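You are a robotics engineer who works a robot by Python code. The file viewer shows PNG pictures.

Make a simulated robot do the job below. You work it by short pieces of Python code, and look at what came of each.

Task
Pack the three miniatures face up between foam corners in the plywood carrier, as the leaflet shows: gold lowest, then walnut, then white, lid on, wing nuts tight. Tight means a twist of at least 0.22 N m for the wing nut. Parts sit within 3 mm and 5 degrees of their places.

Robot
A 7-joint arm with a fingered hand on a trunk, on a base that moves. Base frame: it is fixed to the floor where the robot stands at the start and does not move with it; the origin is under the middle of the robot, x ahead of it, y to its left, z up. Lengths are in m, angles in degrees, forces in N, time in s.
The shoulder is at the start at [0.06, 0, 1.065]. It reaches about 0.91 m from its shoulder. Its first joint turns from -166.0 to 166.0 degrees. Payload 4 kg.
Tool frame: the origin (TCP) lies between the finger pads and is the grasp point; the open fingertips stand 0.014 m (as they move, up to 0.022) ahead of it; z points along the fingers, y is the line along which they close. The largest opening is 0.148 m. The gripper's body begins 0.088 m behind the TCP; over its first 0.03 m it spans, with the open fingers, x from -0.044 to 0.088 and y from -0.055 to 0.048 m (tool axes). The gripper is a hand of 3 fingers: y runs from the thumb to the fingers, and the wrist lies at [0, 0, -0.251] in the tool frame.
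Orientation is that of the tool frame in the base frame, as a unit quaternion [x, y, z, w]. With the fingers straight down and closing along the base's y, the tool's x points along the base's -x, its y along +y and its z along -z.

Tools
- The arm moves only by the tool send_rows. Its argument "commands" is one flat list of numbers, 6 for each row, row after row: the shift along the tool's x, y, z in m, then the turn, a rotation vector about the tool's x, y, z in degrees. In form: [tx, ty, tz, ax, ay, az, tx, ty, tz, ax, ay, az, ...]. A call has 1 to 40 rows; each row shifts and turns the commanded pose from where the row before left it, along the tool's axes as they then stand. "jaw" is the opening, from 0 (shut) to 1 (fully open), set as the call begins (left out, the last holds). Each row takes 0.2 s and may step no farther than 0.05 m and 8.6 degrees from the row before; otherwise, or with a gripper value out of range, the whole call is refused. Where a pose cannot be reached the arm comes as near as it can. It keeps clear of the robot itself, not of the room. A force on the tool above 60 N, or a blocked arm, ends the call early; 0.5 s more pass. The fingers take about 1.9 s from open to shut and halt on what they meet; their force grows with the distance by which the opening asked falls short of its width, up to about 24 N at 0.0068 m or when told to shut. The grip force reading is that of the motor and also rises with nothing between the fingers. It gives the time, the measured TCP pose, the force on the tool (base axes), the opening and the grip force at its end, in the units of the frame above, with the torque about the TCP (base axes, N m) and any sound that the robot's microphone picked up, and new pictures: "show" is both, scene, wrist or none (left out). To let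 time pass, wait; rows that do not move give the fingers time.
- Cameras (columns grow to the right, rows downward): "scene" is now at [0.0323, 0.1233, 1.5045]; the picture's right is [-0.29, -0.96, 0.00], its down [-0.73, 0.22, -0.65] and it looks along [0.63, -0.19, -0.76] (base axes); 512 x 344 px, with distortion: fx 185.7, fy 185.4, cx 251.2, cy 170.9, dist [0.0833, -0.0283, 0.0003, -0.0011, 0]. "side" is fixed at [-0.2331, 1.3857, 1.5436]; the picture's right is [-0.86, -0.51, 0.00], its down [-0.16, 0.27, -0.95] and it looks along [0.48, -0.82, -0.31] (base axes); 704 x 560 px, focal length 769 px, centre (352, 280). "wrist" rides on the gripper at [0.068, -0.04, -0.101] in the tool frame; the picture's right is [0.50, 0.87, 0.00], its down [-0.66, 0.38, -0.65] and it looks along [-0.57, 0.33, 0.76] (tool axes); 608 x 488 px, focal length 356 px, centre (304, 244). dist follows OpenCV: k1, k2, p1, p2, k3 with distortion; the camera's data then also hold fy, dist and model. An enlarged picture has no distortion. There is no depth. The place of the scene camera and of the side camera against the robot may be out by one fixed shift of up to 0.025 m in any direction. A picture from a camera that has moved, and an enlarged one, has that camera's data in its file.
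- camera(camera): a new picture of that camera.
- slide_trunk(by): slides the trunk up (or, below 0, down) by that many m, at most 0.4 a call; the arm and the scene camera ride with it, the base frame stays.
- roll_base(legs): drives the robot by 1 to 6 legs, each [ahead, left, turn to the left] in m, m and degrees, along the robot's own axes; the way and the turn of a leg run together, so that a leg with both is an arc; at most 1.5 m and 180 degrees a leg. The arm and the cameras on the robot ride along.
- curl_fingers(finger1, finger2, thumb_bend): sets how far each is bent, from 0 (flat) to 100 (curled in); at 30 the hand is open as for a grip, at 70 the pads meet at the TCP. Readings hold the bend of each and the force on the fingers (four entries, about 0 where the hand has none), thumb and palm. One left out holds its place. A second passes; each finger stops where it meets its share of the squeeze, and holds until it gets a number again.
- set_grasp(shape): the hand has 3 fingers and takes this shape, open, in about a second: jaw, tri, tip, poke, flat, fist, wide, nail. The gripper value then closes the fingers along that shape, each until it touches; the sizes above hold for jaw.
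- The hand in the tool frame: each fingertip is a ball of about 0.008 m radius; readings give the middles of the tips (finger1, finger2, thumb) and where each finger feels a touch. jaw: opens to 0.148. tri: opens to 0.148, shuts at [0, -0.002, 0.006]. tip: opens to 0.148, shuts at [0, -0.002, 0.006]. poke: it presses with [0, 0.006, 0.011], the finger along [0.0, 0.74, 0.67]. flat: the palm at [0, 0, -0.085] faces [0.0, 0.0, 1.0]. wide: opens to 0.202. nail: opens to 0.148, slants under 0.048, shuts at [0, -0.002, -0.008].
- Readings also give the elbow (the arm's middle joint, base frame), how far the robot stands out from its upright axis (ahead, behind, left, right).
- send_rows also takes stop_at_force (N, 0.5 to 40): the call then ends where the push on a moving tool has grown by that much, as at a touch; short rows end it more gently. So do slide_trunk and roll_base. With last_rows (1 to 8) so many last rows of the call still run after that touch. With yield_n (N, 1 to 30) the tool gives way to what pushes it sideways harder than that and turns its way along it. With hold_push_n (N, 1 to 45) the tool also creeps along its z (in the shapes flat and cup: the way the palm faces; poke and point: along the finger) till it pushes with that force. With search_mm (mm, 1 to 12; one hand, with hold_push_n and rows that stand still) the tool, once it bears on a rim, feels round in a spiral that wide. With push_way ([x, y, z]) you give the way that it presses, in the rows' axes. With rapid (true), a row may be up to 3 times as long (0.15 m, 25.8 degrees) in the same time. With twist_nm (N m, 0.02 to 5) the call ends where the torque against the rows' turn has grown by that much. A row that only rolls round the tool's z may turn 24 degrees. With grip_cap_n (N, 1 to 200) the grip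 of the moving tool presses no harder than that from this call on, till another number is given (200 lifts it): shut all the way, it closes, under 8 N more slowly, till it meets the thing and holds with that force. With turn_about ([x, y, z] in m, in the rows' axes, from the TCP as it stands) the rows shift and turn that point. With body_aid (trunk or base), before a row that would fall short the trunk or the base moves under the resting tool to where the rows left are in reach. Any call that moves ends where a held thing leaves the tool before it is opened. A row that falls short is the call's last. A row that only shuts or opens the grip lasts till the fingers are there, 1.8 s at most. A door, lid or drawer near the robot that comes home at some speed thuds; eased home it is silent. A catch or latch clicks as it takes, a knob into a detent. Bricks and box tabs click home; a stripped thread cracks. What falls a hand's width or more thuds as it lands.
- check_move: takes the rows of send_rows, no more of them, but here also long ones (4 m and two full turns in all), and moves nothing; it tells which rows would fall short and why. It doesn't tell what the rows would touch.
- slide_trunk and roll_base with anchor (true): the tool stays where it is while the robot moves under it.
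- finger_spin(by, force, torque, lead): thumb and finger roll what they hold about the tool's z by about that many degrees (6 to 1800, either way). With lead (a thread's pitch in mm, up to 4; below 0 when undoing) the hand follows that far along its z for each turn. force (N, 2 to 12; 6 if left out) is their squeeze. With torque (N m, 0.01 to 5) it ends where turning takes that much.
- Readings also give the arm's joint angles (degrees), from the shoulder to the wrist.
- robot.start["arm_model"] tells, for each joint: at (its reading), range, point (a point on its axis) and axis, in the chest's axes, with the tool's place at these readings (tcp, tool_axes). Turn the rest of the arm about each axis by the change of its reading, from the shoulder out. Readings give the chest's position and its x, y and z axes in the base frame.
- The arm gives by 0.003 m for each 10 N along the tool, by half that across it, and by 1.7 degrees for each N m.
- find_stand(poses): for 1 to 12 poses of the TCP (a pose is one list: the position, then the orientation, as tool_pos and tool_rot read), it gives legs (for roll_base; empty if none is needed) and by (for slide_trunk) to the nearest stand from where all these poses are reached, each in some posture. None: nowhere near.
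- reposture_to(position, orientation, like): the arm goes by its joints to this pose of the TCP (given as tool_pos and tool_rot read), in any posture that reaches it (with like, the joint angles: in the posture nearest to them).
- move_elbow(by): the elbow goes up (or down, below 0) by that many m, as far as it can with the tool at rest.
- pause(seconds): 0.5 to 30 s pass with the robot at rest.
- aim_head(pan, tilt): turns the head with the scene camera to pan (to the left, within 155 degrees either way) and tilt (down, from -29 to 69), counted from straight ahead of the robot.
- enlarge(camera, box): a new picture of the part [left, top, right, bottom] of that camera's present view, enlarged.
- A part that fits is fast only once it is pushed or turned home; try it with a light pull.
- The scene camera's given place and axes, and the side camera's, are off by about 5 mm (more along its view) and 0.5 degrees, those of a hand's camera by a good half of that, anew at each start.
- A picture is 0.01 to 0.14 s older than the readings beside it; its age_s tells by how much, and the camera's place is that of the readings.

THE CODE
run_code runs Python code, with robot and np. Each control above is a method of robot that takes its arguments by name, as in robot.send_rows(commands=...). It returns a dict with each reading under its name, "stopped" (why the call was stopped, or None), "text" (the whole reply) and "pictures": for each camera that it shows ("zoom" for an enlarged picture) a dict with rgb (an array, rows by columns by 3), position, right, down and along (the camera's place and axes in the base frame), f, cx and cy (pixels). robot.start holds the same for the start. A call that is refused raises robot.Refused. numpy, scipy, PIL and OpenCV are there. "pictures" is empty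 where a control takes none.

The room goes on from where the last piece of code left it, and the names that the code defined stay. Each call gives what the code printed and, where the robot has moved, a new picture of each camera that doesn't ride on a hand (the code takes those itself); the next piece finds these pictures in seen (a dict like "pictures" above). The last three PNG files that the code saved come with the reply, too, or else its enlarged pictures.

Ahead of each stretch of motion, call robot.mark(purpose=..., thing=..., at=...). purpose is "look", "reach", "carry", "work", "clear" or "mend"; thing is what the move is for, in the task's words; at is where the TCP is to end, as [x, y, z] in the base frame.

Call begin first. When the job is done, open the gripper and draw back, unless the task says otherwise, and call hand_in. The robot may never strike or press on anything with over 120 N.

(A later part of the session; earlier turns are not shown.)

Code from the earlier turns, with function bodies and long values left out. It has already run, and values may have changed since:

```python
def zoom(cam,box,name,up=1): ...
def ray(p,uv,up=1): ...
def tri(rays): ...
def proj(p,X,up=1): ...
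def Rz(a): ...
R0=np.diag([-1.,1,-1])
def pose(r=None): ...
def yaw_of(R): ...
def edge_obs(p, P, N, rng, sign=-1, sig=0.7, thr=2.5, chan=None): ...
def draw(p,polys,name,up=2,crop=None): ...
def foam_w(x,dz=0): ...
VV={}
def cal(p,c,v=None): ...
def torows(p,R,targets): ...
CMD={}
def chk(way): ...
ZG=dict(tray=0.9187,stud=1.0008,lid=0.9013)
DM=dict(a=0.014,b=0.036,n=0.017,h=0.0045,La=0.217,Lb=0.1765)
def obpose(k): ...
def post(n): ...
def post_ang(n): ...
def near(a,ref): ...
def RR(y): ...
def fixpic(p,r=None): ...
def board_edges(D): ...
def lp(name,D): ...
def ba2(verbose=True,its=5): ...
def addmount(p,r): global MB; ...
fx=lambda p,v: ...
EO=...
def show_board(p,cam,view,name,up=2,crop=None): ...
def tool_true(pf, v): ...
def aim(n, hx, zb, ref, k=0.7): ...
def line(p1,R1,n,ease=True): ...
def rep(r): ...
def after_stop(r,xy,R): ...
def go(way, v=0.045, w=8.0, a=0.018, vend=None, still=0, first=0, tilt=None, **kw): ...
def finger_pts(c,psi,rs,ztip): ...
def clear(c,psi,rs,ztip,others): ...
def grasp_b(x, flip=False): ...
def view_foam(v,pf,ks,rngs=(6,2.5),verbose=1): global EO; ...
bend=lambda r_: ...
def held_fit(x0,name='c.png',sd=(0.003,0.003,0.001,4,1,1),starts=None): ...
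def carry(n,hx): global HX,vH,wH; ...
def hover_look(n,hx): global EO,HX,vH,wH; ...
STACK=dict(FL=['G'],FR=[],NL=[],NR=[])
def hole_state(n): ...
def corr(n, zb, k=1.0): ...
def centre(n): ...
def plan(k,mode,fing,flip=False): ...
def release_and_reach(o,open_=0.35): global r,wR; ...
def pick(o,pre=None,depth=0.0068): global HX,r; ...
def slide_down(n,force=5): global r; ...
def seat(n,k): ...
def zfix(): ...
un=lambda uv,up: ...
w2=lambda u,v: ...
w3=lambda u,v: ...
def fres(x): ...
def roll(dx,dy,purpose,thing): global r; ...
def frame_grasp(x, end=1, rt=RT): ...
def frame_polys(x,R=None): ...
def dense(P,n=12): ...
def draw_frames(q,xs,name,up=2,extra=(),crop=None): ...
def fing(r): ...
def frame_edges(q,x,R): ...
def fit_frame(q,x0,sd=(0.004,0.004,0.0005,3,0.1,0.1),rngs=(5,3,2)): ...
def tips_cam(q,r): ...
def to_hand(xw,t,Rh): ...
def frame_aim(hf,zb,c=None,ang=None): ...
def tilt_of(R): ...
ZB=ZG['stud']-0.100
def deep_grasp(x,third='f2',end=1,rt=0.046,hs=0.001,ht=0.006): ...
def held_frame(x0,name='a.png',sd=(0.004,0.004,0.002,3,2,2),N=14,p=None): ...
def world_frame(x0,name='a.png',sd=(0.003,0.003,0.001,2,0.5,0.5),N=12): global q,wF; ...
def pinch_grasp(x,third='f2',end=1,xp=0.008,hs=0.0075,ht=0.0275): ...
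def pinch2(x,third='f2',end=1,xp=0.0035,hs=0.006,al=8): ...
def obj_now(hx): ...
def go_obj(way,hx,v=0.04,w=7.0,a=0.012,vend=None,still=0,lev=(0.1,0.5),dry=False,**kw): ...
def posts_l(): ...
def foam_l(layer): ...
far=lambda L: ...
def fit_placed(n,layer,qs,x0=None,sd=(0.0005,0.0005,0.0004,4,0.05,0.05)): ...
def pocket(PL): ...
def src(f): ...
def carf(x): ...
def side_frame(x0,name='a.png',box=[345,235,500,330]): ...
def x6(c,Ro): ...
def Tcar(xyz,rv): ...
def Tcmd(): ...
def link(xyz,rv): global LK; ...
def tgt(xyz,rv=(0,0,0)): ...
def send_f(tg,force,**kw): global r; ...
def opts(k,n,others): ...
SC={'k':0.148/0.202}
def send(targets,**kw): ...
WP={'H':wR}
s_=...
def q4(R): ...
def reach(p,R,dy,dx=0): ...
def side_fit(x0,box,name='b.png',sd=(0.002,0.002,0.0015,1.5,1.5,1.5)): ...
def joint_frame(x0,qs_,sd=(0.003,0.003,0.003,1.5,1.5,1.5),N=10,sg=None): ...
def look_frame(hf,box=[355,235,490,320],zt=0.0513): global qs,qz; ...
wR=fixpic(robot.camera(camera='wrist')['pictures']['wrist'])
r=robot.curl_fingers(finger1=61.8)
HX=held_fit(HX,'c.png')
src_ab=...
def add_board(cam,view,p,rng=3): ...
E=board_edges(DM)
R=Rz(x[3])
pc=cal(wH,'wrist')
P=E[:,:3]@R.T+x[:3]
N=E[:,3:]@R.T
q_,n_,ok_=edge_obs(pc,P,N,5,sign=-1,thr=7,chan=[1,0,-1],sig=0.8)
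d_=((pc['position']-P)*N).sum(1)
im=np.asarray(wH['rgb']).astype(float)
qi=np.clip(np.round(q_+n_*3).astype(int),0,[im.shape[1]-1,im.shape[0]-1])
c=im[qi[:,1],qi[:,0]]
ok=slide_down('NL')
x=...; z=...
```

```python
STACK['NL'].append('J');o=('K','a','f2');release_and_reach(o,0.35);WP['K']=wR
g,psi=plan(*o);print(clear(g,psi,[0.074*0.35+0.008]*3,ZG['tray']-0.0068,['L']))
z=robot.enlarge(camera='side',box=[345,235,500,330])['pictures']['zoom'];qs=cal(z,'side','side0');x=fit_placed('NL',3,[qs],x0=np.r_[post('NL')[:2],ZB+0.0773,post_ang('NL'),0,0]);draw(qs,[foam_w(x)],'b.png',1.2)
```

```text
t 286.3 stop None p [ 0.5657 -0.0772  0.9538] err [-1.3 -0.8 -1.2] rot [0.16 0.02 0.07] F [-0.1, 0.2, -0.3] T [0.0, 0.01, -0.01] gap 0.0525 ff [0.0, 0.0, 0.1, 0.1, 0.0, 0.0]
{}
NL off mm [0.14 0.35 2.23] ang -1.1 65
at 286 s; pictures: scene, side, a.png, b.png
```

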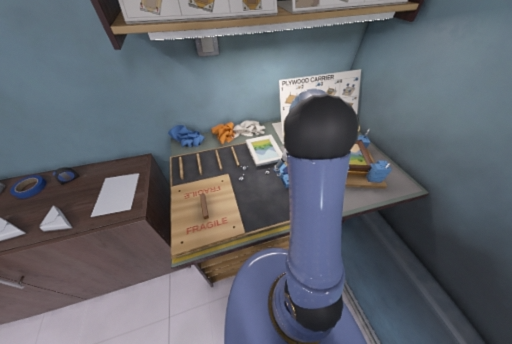

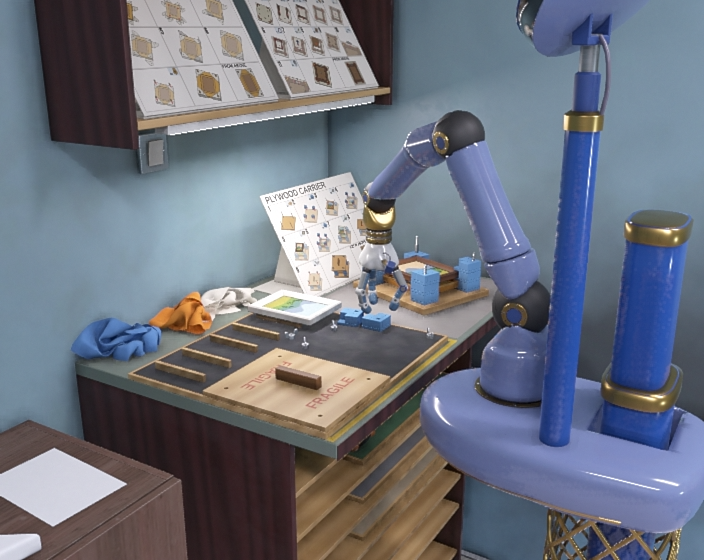

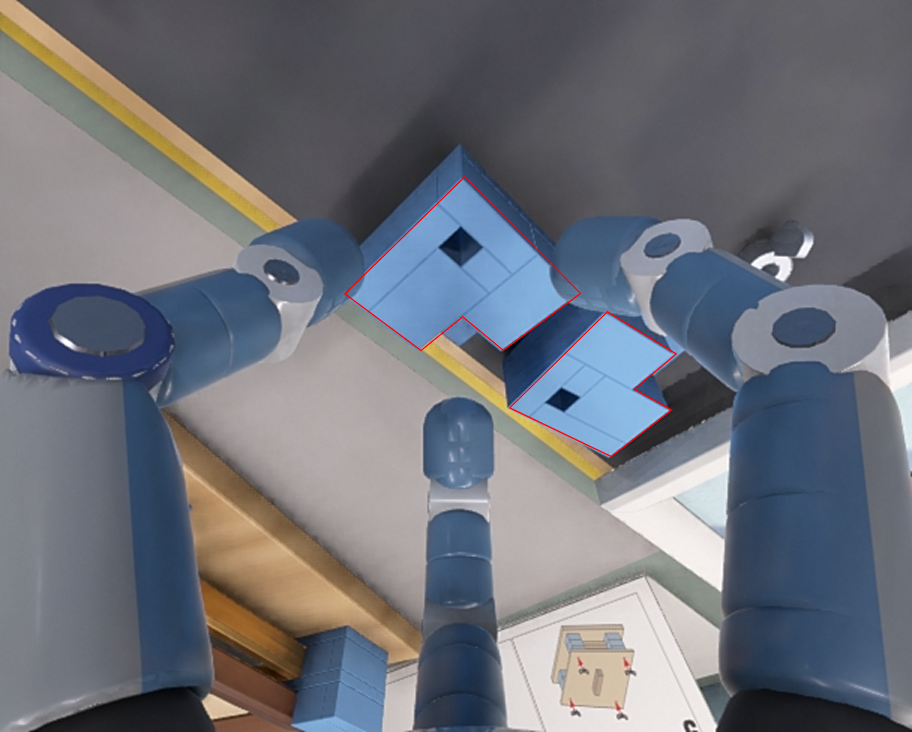

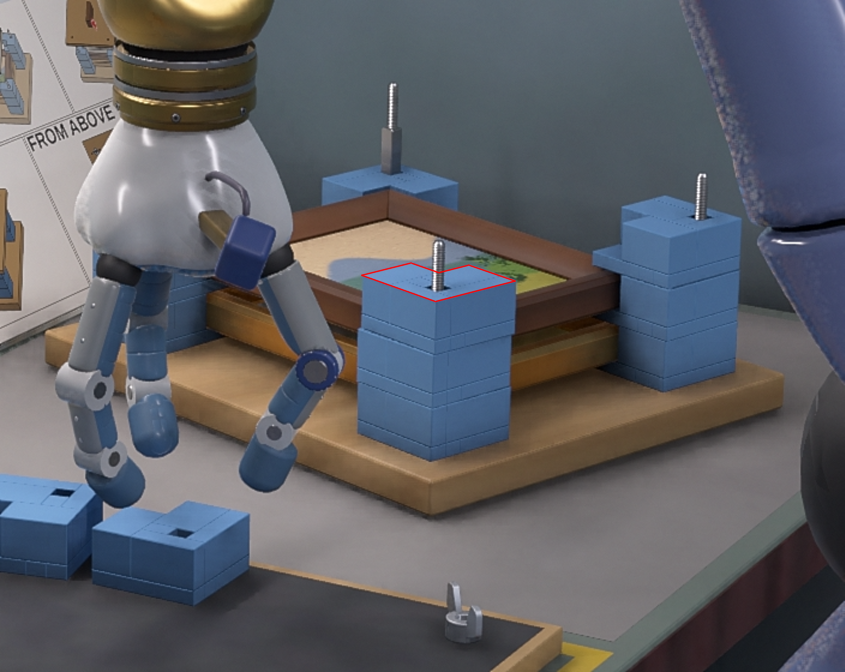

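```python
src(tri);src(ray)
ps=cal(robot.camera(camera='side')['pictures']['side'],'side','side0');pc=cal(robot.camera(camera='scene')['pictures']['scene'],'scene')
for a_,b_ in (((261,194),(279,79)),((351.5,173),(361,69)),((303.5,294),(283,143))):
    try: print(tri([(ps,a_),(pc,b_)]))
    except Exception as e: print(e)
```

```text
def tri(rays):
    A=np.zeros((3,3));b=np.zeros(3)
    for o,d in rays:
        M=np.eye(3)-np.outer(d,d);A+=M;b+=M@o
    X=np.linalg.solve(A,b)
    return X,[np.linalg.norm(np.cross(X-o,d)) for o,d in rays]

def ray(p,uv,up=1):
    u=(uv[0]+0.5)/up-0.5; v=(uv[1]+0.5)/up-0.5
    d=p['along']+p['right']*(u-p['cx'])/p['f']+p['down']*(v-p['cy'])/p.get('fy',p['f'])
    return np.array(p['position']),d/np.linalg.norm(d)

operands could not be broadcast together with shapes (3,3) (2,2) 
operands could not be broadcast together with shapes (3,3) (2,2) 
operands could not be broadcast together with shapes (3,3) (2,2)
at 286 s; pictures: none, as the robot has not moved
```

```python
import cv2
def ray_d(p,uv):
    if p.get('dist') is not None and np.any(p['dist']):
        K=np.array([[p['f'],0,p['cx']],[0,p.get('fy',p['f']),p['cy']],[0,0,1.]]);n=cv2.undistortPoints(np.array([[uv]],float),K,np.array(p['dist'],float))[0,0]
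        d=np.array(p['along'])+np.array(p['right'])*n[0]+np.array(p['down'])*n[1];return np.array(p['position']),d/np.linalg.norm(d)
    return ray(p,uv)
for a_,b_ in (((261,194),(279,79)),((351.5,173),(361,69)),((303.5,294),(283,143))): print(tri([ray_d(ps,a_),ray_d(pc,b_)]))
```

```text
(array([ 0.964 , -0.1672,  1.1528]), [np.float64(0.0004371604994535314), np.float64(0.0004371604994536484)])
(array([ 0.9423, -0.587 ,  1.1457]), [np.float64(0.002859039772226703), np.float64(0.002859039772226532)])
(array([ 0.8239, -0.1595,  0.8993]), [np.float64(0.008757545587837218), np.float64(0.00875754558783714)])
at 286 s; pictures: none, as the robot has not moved
```

```python
ok=pick(o,pre=0.35);print(ok)
if ok:
    hx=HX.copy();hx[4:]=0;p1,R1=aim('FL',hx,ZG['stud']+0.005,None);psi=near(yaw_of(R1),CMD['y']-60);p0=CMD['p'].copy();y0=CMD['y'];dy=-0.160-r['robot x, y, heading'][1];print(psi,dy)
    robot.mark(purpose='carry',thing='foam corner',at=[float(p1[0]),float(p1[1]),0.975])
    way=[(p0[0],p0[1],0.985,y0,0.035),(p1[0]-0.06,p1[1]-dy+0.015,1.05,psi+35,0.06),(p1[0],p1[1]-dy,1.052,psi)];chk(way)
    r=go(way);roll(0.002,dy,'carry','foam corner')
    r=go([(p1[0],p1[1],1.045,psi,0.005),(*p1,psi)],vend=0.008);hover_look('FL',hx)
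```

```text
view [ 0.6 -0.1 -0.3  0.1  0.2 -0.2] err [-1.3  0.1 -1. ]
t 287.4 stop None p [ 0.5661 -0.0772  0.9168] err [-1.9 -0.7 -0.7] rot [0.16 0.02 0.05] F [-0.3, -0.4, 0.2] T [-0.02, 0.02, 0.0] gap 0.0525 ff [0.0, 0.1, 0.1, 0.0, 0.1, 0.0]
gap 0.039 ff [7.2, 7.2, 0.0, 0.0, 6.1, 0.1] [[0.0211, 0.0119, 0.0047], [-0.0211, 0.0121, 0.0038], [-0.0002, -0.0251, 0.005]]
held [-4.69 -3.21  1.33] [-15.43   0.53   0.38] 78 0.16
expected [-6.9 -2.5  0.7] -15.0
True
-185.01324599045975 -0.23370000000000002
every row is in reach
fingertips at the last pose, as now bent (base frame): [[0.753, -0.127, 1.047], [0.712, -0.124, 1.048], [0.736, -0.089, 1.048]]
t 292.8 stop None p [ 0.7341 -0.114   1.0522] err [-0.4 -1.1  0.2] rot [0.23 0.1  0.2 ] F [0.1, 0.2, -0.4] T [-0.01, -0.02, 0.02] gap 0.0384 ff [7.2, 8.4, 0.0, 0.0, 5.9, 0.0]
base [0.119, -0.1612, -0.5] [0.1178, -0.1569, 1.065] dh -0.2807443776131982 None
t 294.7 stop None p [ 0.7342 -0.3468  1.0529] err [-0.4 -1.1  0.9] rot [ 0.34 -0.02  0.36] F [0.1, -0.1, -0.2] T [0.01, -0.02, -0.02] gap 0.0383 ff [7.7, 8.7, 0.1, 0.0, 5.7, 0.0]
t 295.8 stop None p [ 0.733  -0.3492  1.0285] err [-1.5 -2.6 -0.1] rot [ 0.34 -0.13  0.54] F [0.6, 0.5, 0.6] T [-0.02, 0.01, 0.04] gap 0.0371 ff [7.7, 8.4, 0.0, 0.0, 5.6, 0.0]
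wrist [-0.89 -1.7   1.2  -1.29  5.56  1.34] [0.26 1.86 2.14 0.58 0.65 0.54]
r21 [ 0.58 -0.09 -0.32  0.13  0.25 -0.19] res 0.24
{'tray': 0.9178, 'stud': 0.9999, 'lid': 0.9006} {'a': 0.01408, 'b': 0.03609, 'n': 0.01706, 'h': 0.00448, 'La': 0.21608, 'Lb': 0.17618, 'mb': 0.03151, 'Hs': 0.10044} car [  0.6074  -0.3886   0.9999 -20.4448]
held [-4.42 -3.63  2.11] [-14.64  -0.08   1.61] 74 0.33
board pts 1 hole-post mm [-1.04 -1.8   5.8 ] ang 361.2906934314673 lean [-1.6866 -0.3268]
at 296 s; pictures: scene, side, c.png, b.png, a.png
```

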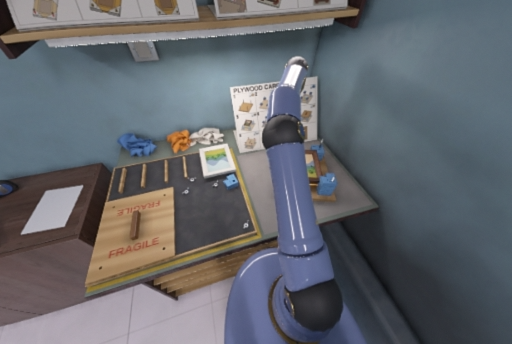

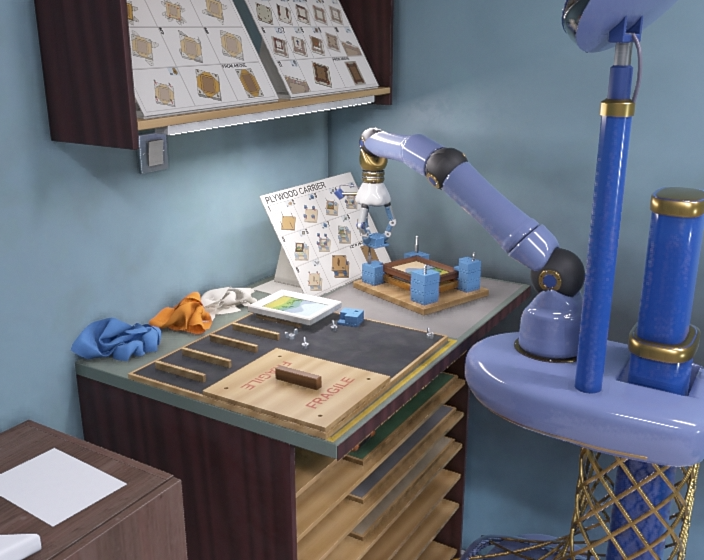

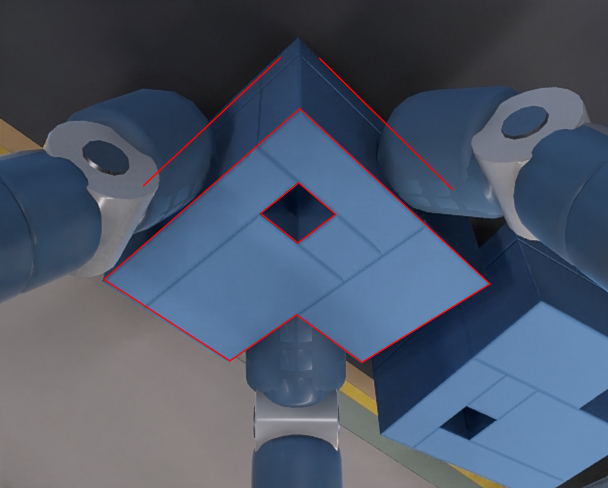

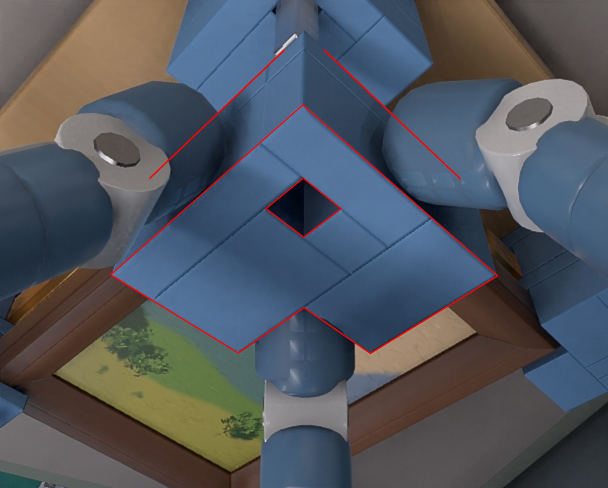

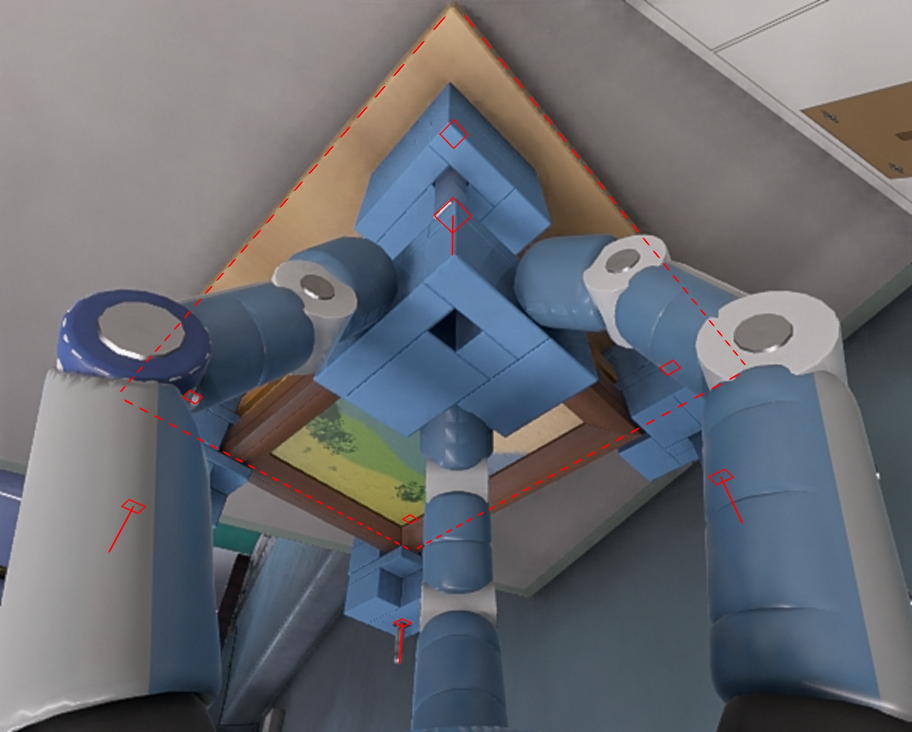

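```python
exec(s_.replace('0.0015+0.0008*len','0.0015+0.0011*len'))
ok=slide_down('FL');print(ok)
if ok:
    STACK['FL'].append('K');o=('L','a','f1');release_and_reach(o,0.35);WP['L']=wR
    z=robot.enlarge(camera='side',box=[345,235,500,330])['pictures']['zoom'];qs=cal(z,'side','side0');x=fit_placed('FL',3,[qs],x0=np.r_[post('FL')[:2],ZB+0.0773,post_ang('FL'),0,0]);draw(qs,[foam_w(x)],'b.png',1.2)
```

```text
t 299.2 stop stopped in row 13: the force on the tool changed by as much as was asked; the commanded pose now lies on the row's line, as far along as the tool got p [ 0.7343 -0.3466  0.9751] err [-1.7 -2.1  0. ] rot [ 0.41 -0.33  0.35] F [0.2, 0.5, 2.2] T [-0.03, 0.01, 0.03] gap 0.0371 ff [7.2, 8.8, 0.1, 0.0, 5.0, 0.1]
held [-4.47 -3.41  2.51] [-15.22  -0.94   1.77] 72 0.27
top above its place mm 2.6 xy [-0.3  0.1] ang -0.7 lean [-0.8391 -0.9177]
True
t 304.8 stop None p [ 0.6299 -0.0838  0.9565] err [-4.4 -1.9  1.5] rot [-0.09 -0.24  0.27] F [0.6, -0.3, 0.9] T [0.0, -0.02, 0.0] gap 0.0495 ff [0.1, 0.1, 0.0, 0.1, 0.0, 0.0]
FL off mm [-0.13  0.06  2.1 ] ang -0.3 41
at 305 s; pictures: scene, side, c.png, a.png, b.png
```

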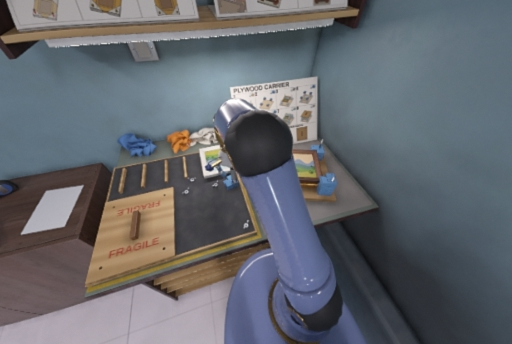

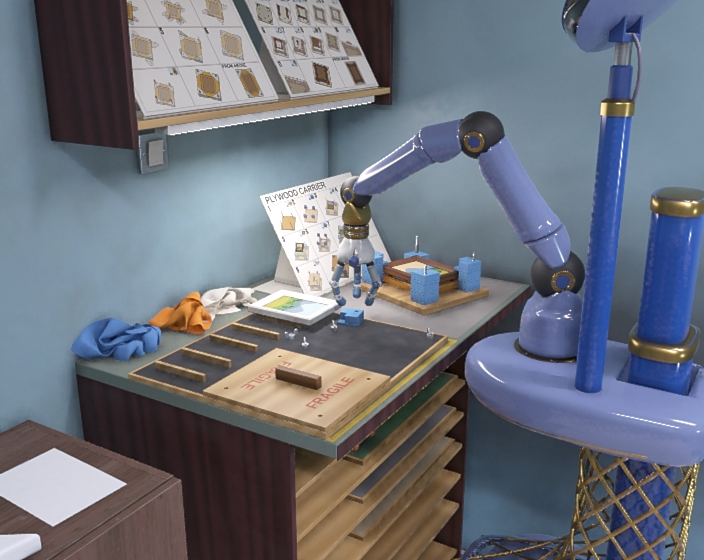

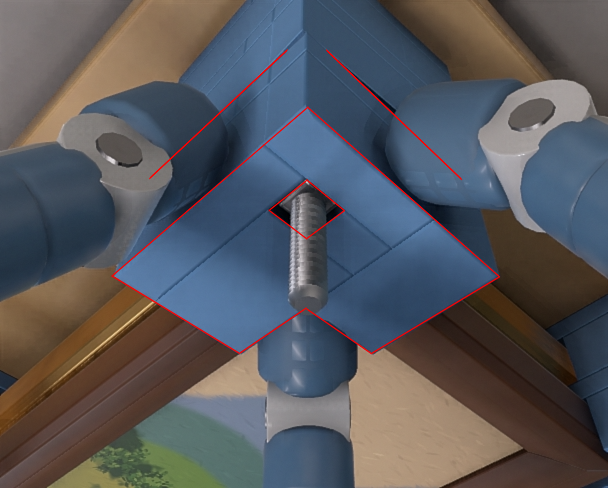

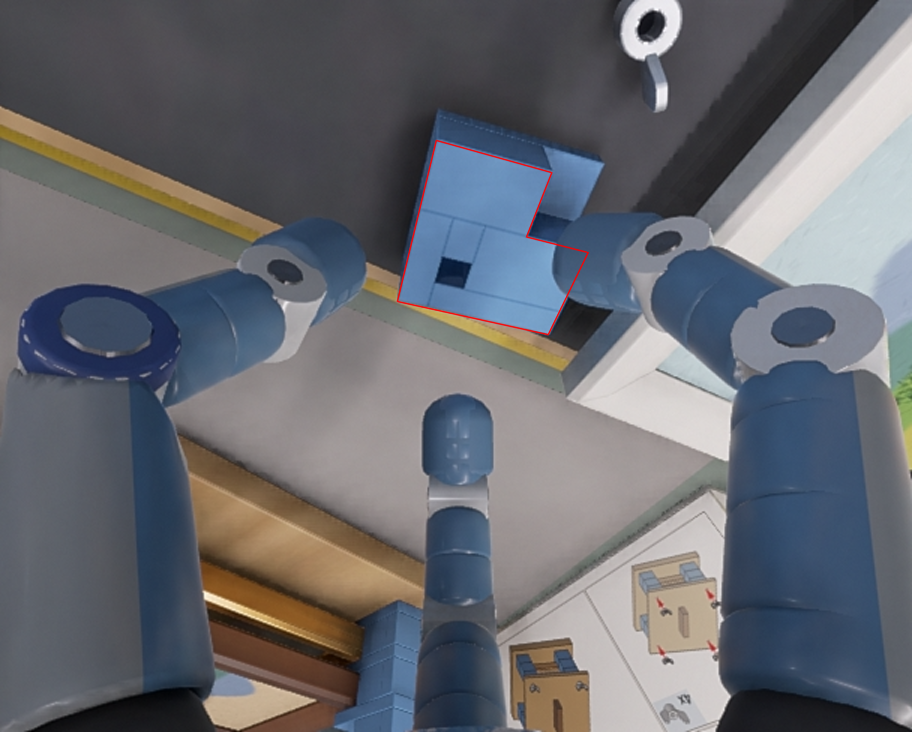

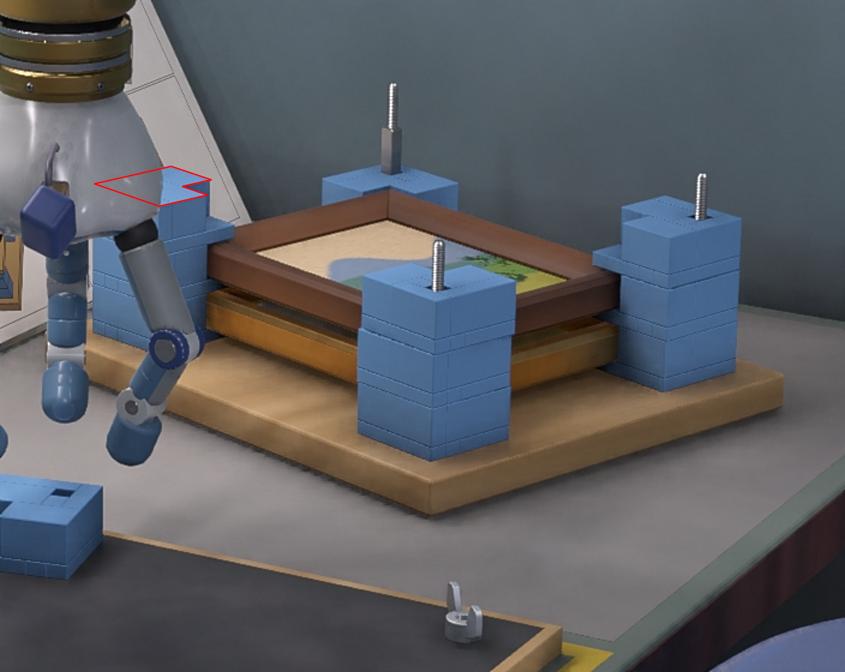

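```python
CMD['p']=CMD['p']+[-0.003,-0.0015,0.0005];CMD['R']=Rz(0.28)@CMD['R'];CMD['y']+=0.28
ok=pick(o,pre=0.35);print(ok)
if ok: carry('FR',HX)
```

```text
view [-0.1  0.2  0.2 -0.1 -0.1  0. ] err [-1.4 -0.6  1. ]
t 306.1 stop None p [ 0.6356 -0.0818  0.9173] err [ 0.2 -0.4  0.8] rot [ 0.07 -0.25  0.22] F [-1.1, -0.1, 0.3] T [-0.01, 0.02, 0.0] gap 0.0495 ff [0.0, 0.1, 0.0, 0.0, 0.0, 0.0]
gap 0.0361 ff [6.1, 5.5, 0.1, 0.1, 5.5, 0.0] [[0.021, 0.0118, 0.0051], [-0.0208, 0.0129, 0.0041], [0.0001, -0.0254, 0.006]]
held [ 5.48 -2.57  1.64] [105.45  -0.01  -0.68] 74 0.25
expected [ 6.5 -4.9  1. ] 105.0
True
t 311.1 stop None p [ 0.6745 -0.506   1.0265] err [-0.5 -2.5 -1.8] rot [ 0.4   0.11 -0.21] F [-0.4, -0.2, -0.2] T [-0.02, -0.01, 0.0] gap 0.0371 ff [3.0, 0.6, 0.1, 0.0, 1.5, 0.0]
wrist [-0.82 -1.73  1.31 -1.33  5.43  1.45] [0.25 1.85 2.13 0.58 0.64 0.52]
h24 [ 0.53  0.02  0.1  -0.06  0.46  0.21] res 0.19
{'tray': 0.9177, 'stud': 0.9998, 'lid': 0.9005} {'a': 0.01408, 'b': 0.0361, 'n': 0.01707, 'h': 0.00448, 'La': 0.21612, 'Lb': 0.17621, 'mb': 0.03152, 'Hs': 0.10047} car [  0.6074  -0.3886   0.9998 -20.4557]
held [ 5.24 -1.45  1.4 ] [107.04  -1.26  -0.3 ] 67 0.35
board pts 17 hole-post mm [-0.15 -0.96  3.32] ang 1.4501581594798552 lean [0.5679 0.7839]
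at 311 s; pictures: scene, side, c.png, b.png, a.png
```

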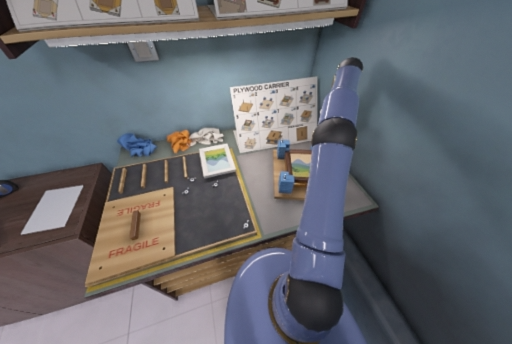

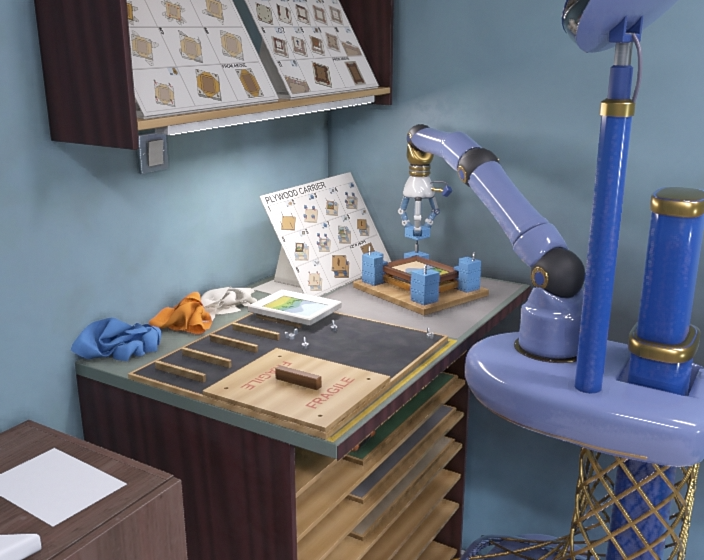

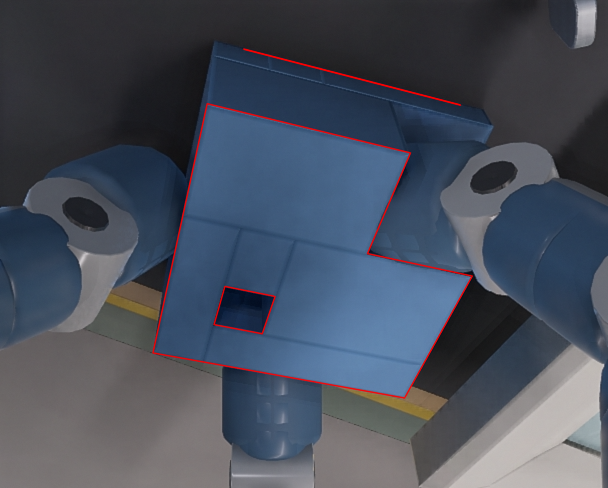

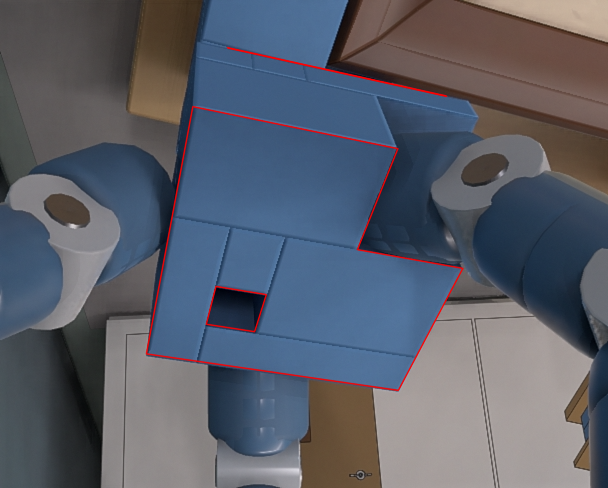

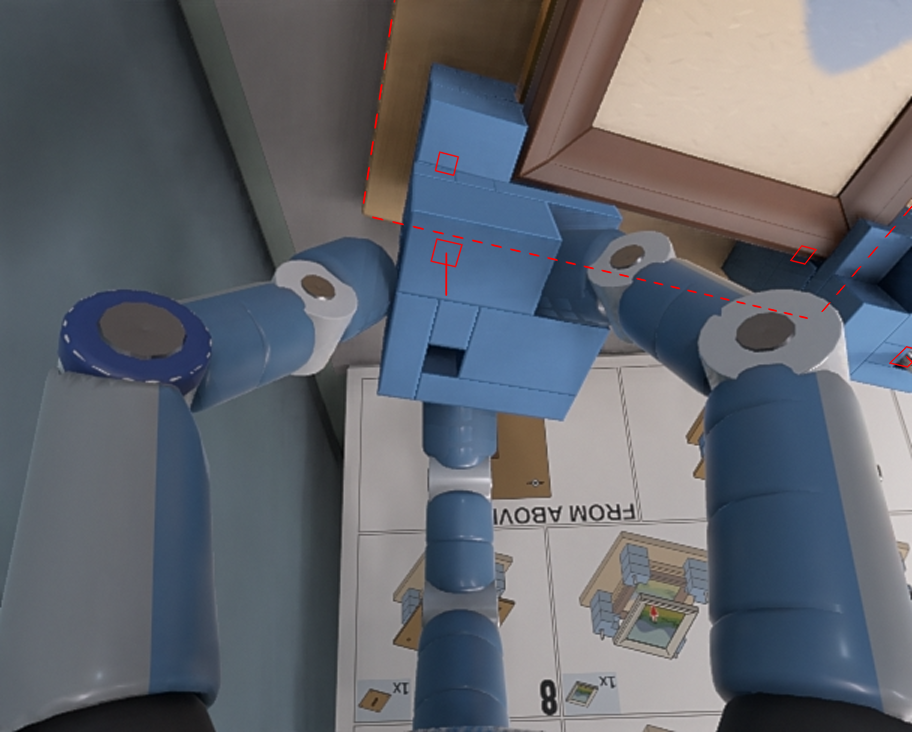

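```python
ok=slide_down('FR');print(ok)
if ok: STACK['FR'].append('L')
xw=side_fit(np.array([0.775,-0.0427,0.9097,179.6,0,0]),[235,275,355,345],'b.png',sd=(0.002,0.002,0.0005,1.5,0.3,0.3))
pw,Rw_=pinch2(xw*[1,1,1,1,0,0],'f2',-1,0.003,0.0055,19);print(pw,yaw_of(Rw_),[reach(pw+[0,0,h],Rw_,0) for h in (0,0.06,0.12)])
hf=to_hand(xw*[1,1,1,1,0,0],pw,Rw_@R0);print(hf);pp,Rp=frame_aim(hf,0.984);print(pp,yaw_of(Rp))
zoom('side',[345,235,500,330],'a.png',1)
```

```text
t 314.2 stop None p [ 0.6754 -0.5046  0.9741] err [ 0.3 -1.8  0.1] rot [ 0.18 -0.04  0.37] F [-1.0, 0.6, 3.9] T [0.03, -0.01, -0.01] gap 0.0368 ff [4.4, 1.8, 0.1, 0.0, 2.4, 0.0]
held [ 5.55 -1.2   2.25] [106.7   -0.71   0.82] 65 0.26
top above its place mm 1.5 xy [1.2 0. ] ang 0.2 lean [ 0.5723 -0.724 ]
True
side [ 0.7766 -0.0419  0.91  ] [180.15  -0.13  -0.19] 138 0.28
[ 0.8202 -0.0418  0.9327] -31.259809740025418 ['ok', 'ok', 'ok']
[  -0.0421   -0.0243   -0.0072 -150.       -9.5      16.4545]
[ 0.5666 -0.3734  1.0067] -231.86465539995723
at 314 s; pictures: scene, side, c.png, b.png, a.png
```

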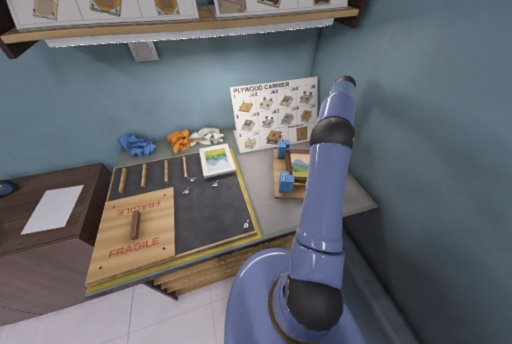

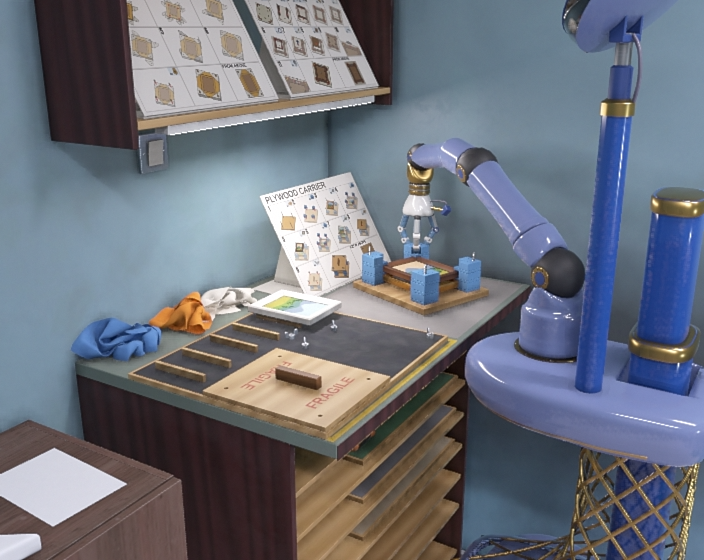

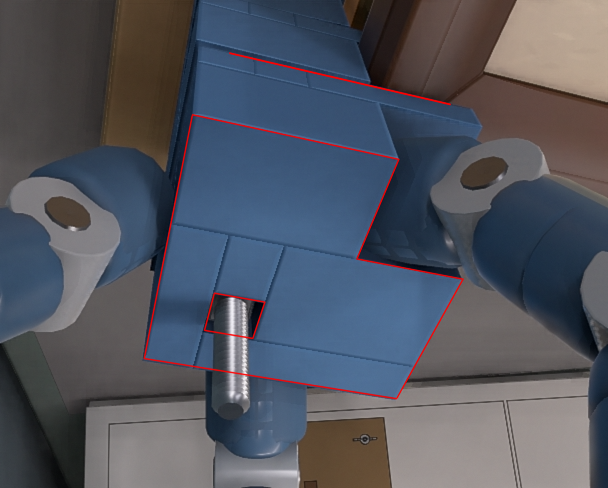

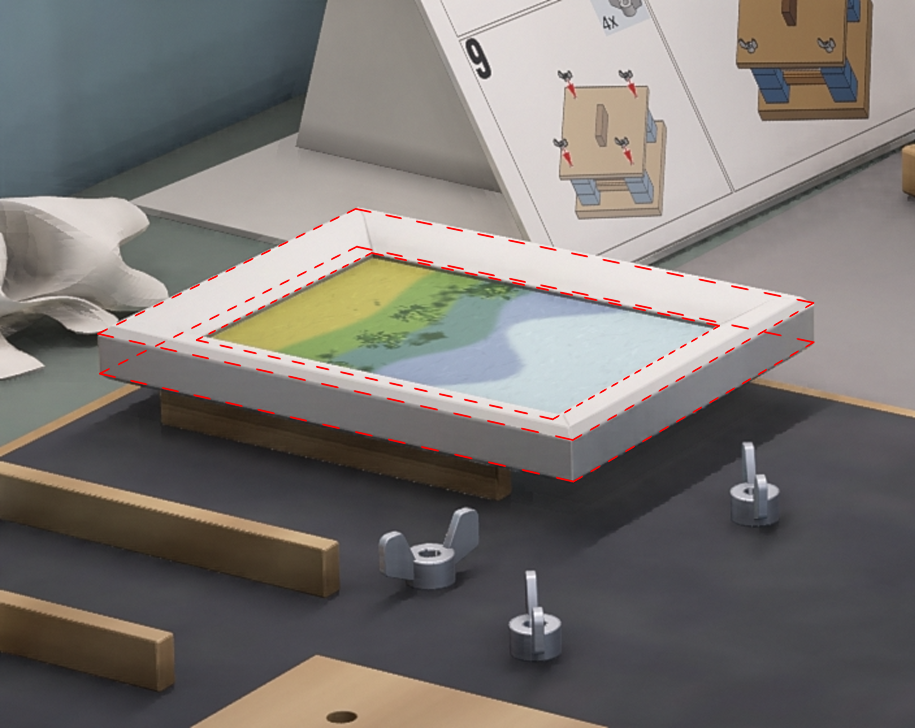

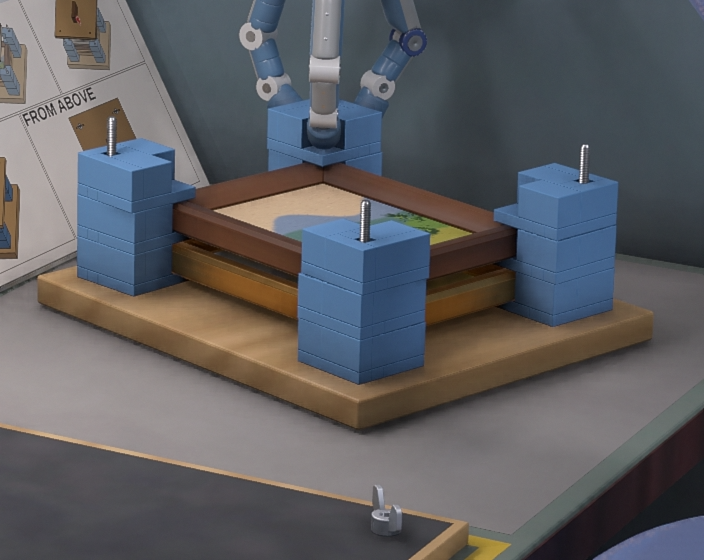

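```python
xw=xw*[1,1,1,1,0,0];xw[2]=0.9097
def obj_pose(c,ang,hx):
    Rh=Rz(ang)@RR(hx).T;return (np.array(c)-Rh@hx[:3],Rh@R0)
seq=[(pw,Rw_)]+[obj_pose(c,a_,hf) for c,a_ in (((0.76,-0.045,0.97),178),((0.70,-0.10,1.03),130),((0.66,-0.22,1.035),80),((0.63,-0.32,1.035),30),((0.607,-0.389,1.035),-20.4),((0.607,-0.389,0.955),-20.4))]
print(robot.check_move(commands=torows(CMD['p'],CMD['R'],seq))['text'])
p0=CMD['p'].copy();y0=CMD['y']
robot.mark(purpose='clear',thing='foam corner',at=[float(p0[0]),float(p0[1]+0.06),1.055])
r=send([(p0,CMD['R'])],jaw=0.35)
r=go([(p0[0],p0[1],1.05,y0,0.028),(p0[0]+0.01,p0[1]+0.07,1.06,y0)])
psi=xw[3]-180-30;tl=Rz(-psi)@Rw_@R0
robot.mark(purpose='reach',thing='white miniature',at=[float(v) for v in pw])
way=[(0.72,-0.25,1.06,psi,0.08),(pw[0]-0.015,pw[1]-0.02,1.03,psi,0.05),(pw[0],pw[1],0.995,psi,0.015),(pw[0],pw[1],pw[2]+0.04,psi)]
r=go(way,tilt=tl,jaw=0.885/SC['k'],grip_cap_n=15,still=1);fing(r)
xw2=world_frame(xw)
z=robot.enlarge(camera='side',box=[345,235,500,330])['pictures']['zoom'];qs=cal(z,'side','side0');PL={n:fit_placed(n,3,[qs],x0=np.r_[post(n)[:2],ZB+0.0773,post_ang(n),0,0]) for n in ('FL','NL','NR','FR')};pocket(PL);draw(qs,[foam_w(x) for x in PL.values()],'b.png',1.5)
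```

```text
every row is in reach
fingertips at the last pose, as now bent (base frame): [[0.569, -0.4, 0.968], [0.545, -0.368, 0.98], [0.583, -0.359, 0.968]]
t 317.8 stop None p [ 0.6854 -0.4352  1.0593] err [ 0.3 -2.4 -0.7] rot [ 0.18 -0.18  0.26] F [-1.5, -0.6, -0.8] T [-0.02, -0.01, 0.03] gap 0.0508 ff [0.0, 0.1, 0.0, 0.0, 0.1, 0.1]
t 321.1 stop None p [ 0.8193 -0.0441  0.9713] err [-0.9 -2.3 -1.4] rot [0.27 0.09 0.05] F [-0.8, 0.0, 0.0] T [0.0, -0.02, 0.0] gap 0.1791 ff [0.0, 0.1, 0.0, 0.0, 0.0, 0.1]
bend [17.0, 17.0, 13.0] r [0.097, 0.0973, 0.0963] [[0.0838, 0.0489, -0.0037], [-0.084, 0.0492, -0.0047], [-0.0006, -0.0963, -0.0042]] ff [0.0, 0.1, 0.0, 0.0, 0.0, 0.1] None
frame [ 0.7771 -0.0426  0.9091] [179.96   0.06  -0.01] 124 / 124 0.12
FL off mm [-0.03  1.43  2.21] ang 0.5 69
NL off mm [0.02 0.4  2.03] ang -1.1 65
NR off mm [0.33 0.32 2.32] ang -0.9 56
FR off mm [0.18 0.24 2.21] ang -1.2 67
FL [[71.7, 72.1], [90.7, 72.3], [90.8, 53.3]]
NL [[-91.9, 52.2], [-91.5, 71.2], [-72.5, 70.8]]
NR [[-71.6, -71.2], [-90.6, -70.9], [-90.3, -51.9]]
FR [[91.9, -51.5], [91.5, -70.5], [72.5, -70.1]]
at 321 s; pictures: scene, side, a.png, b.png
```

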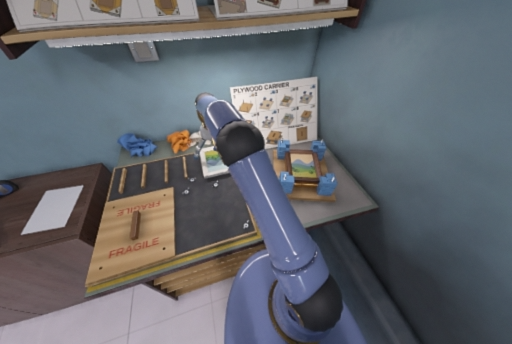

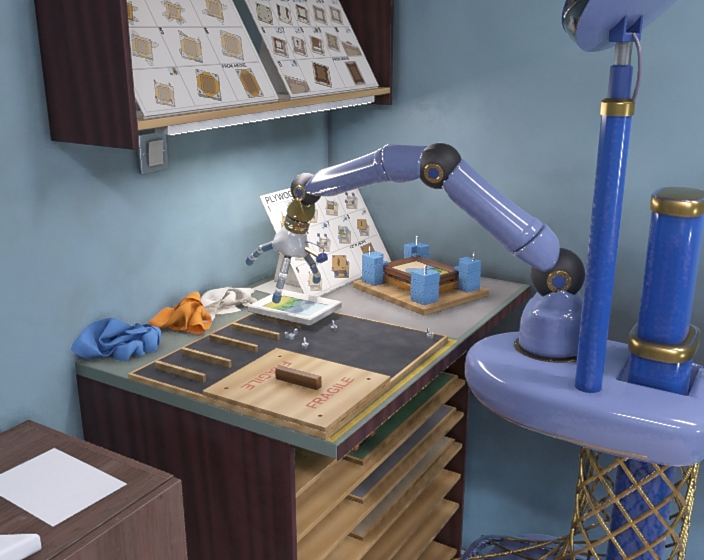

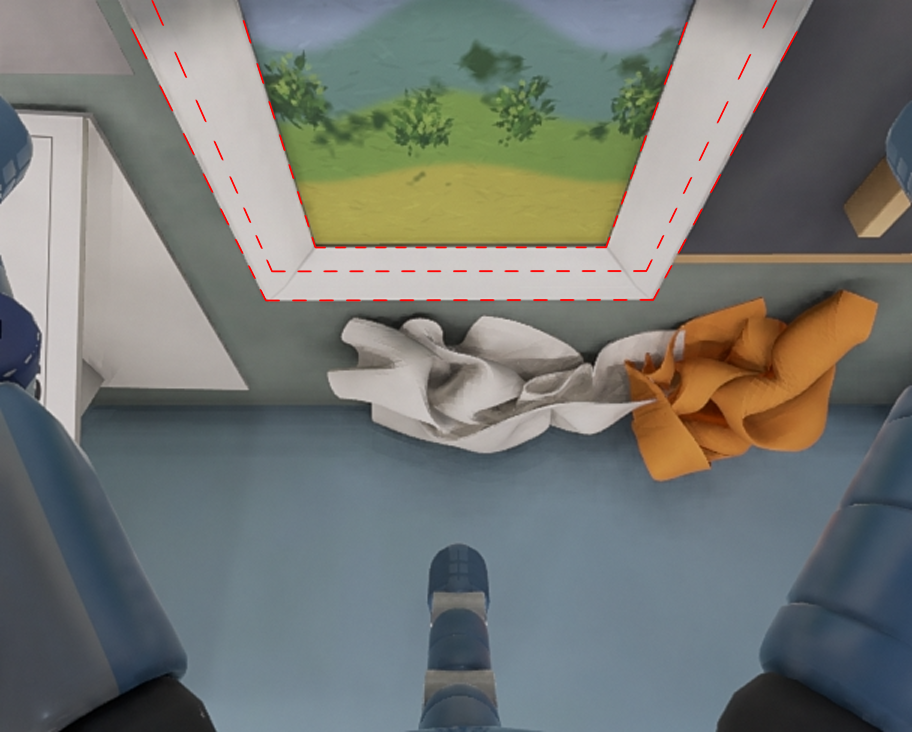

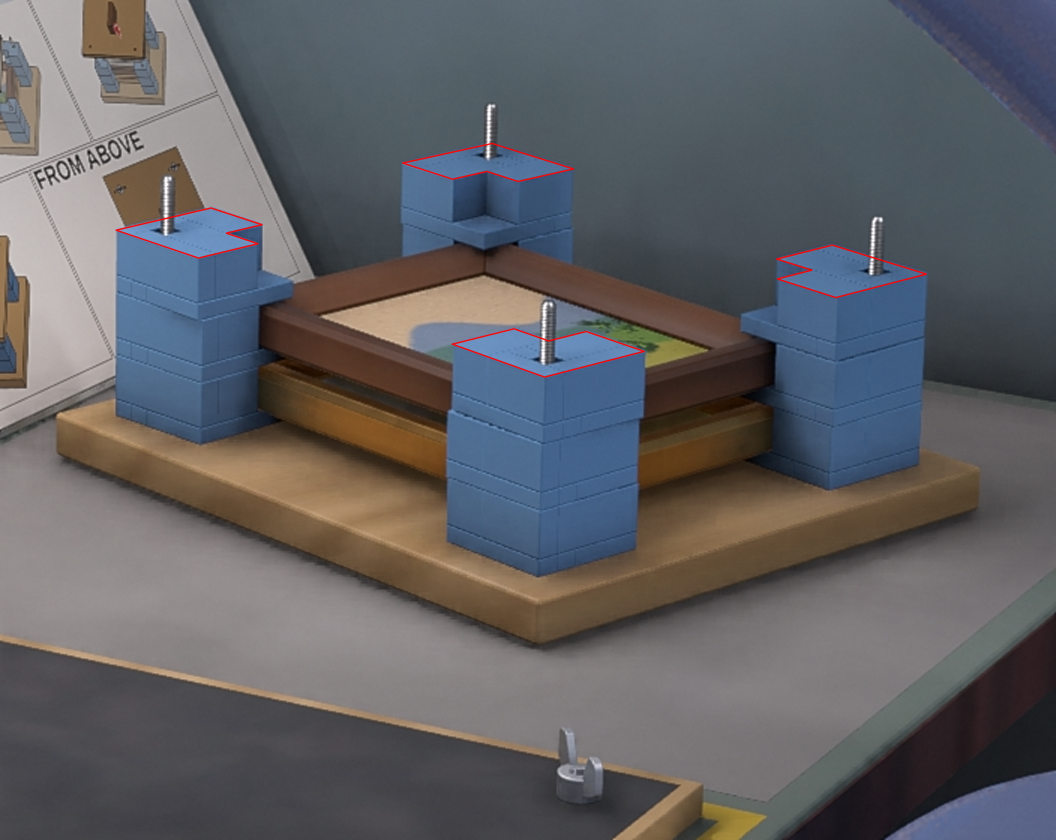

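```python
xw=np.array([0.777,-0.0424,0.9095,180.0,0,0]);pw,Rw_=pinch2(xw,'f2',-1,0.003,0.0055,19);pc_=pw+[0.0004,0.0019,0.0003]
r=send(line(pc_,Rw_,5)+[(pc_,Rw_)]);rep(r)
p,R=pose();tips=p+np.array(r['fingertips'])@R.T;print('tips rel frame',np.round((tips-xw[:3])*1000,1))
xw2=world_frame(xw);zoom('side',[235,235,355,345],'b.png',1.3)
```

```text
t 322.4 stop None p [ 0.821  -0.0417  0.9334] err [-0.  -1.2  0.9] rot [0.27 0.09 0.2 ] F [0.2, 0.2, 0.4] T [0.0, 0.02, -0.02] gap 0.1791 ff [0.1, 0.0, 0.0, 0.0, 0.1, 0.0]
tips rel frame [[ -3.   84.8  12.2]
 [134.6   1.5  59.9]
 [ -2.1 -83.1  12. ]]
frame [ 0.7768 -0.0416  0.9095] [179.58  -0.36  -0.61] 117 / 134 0.35
at 322 s; pictures: scene, side, a.png, b.png
```

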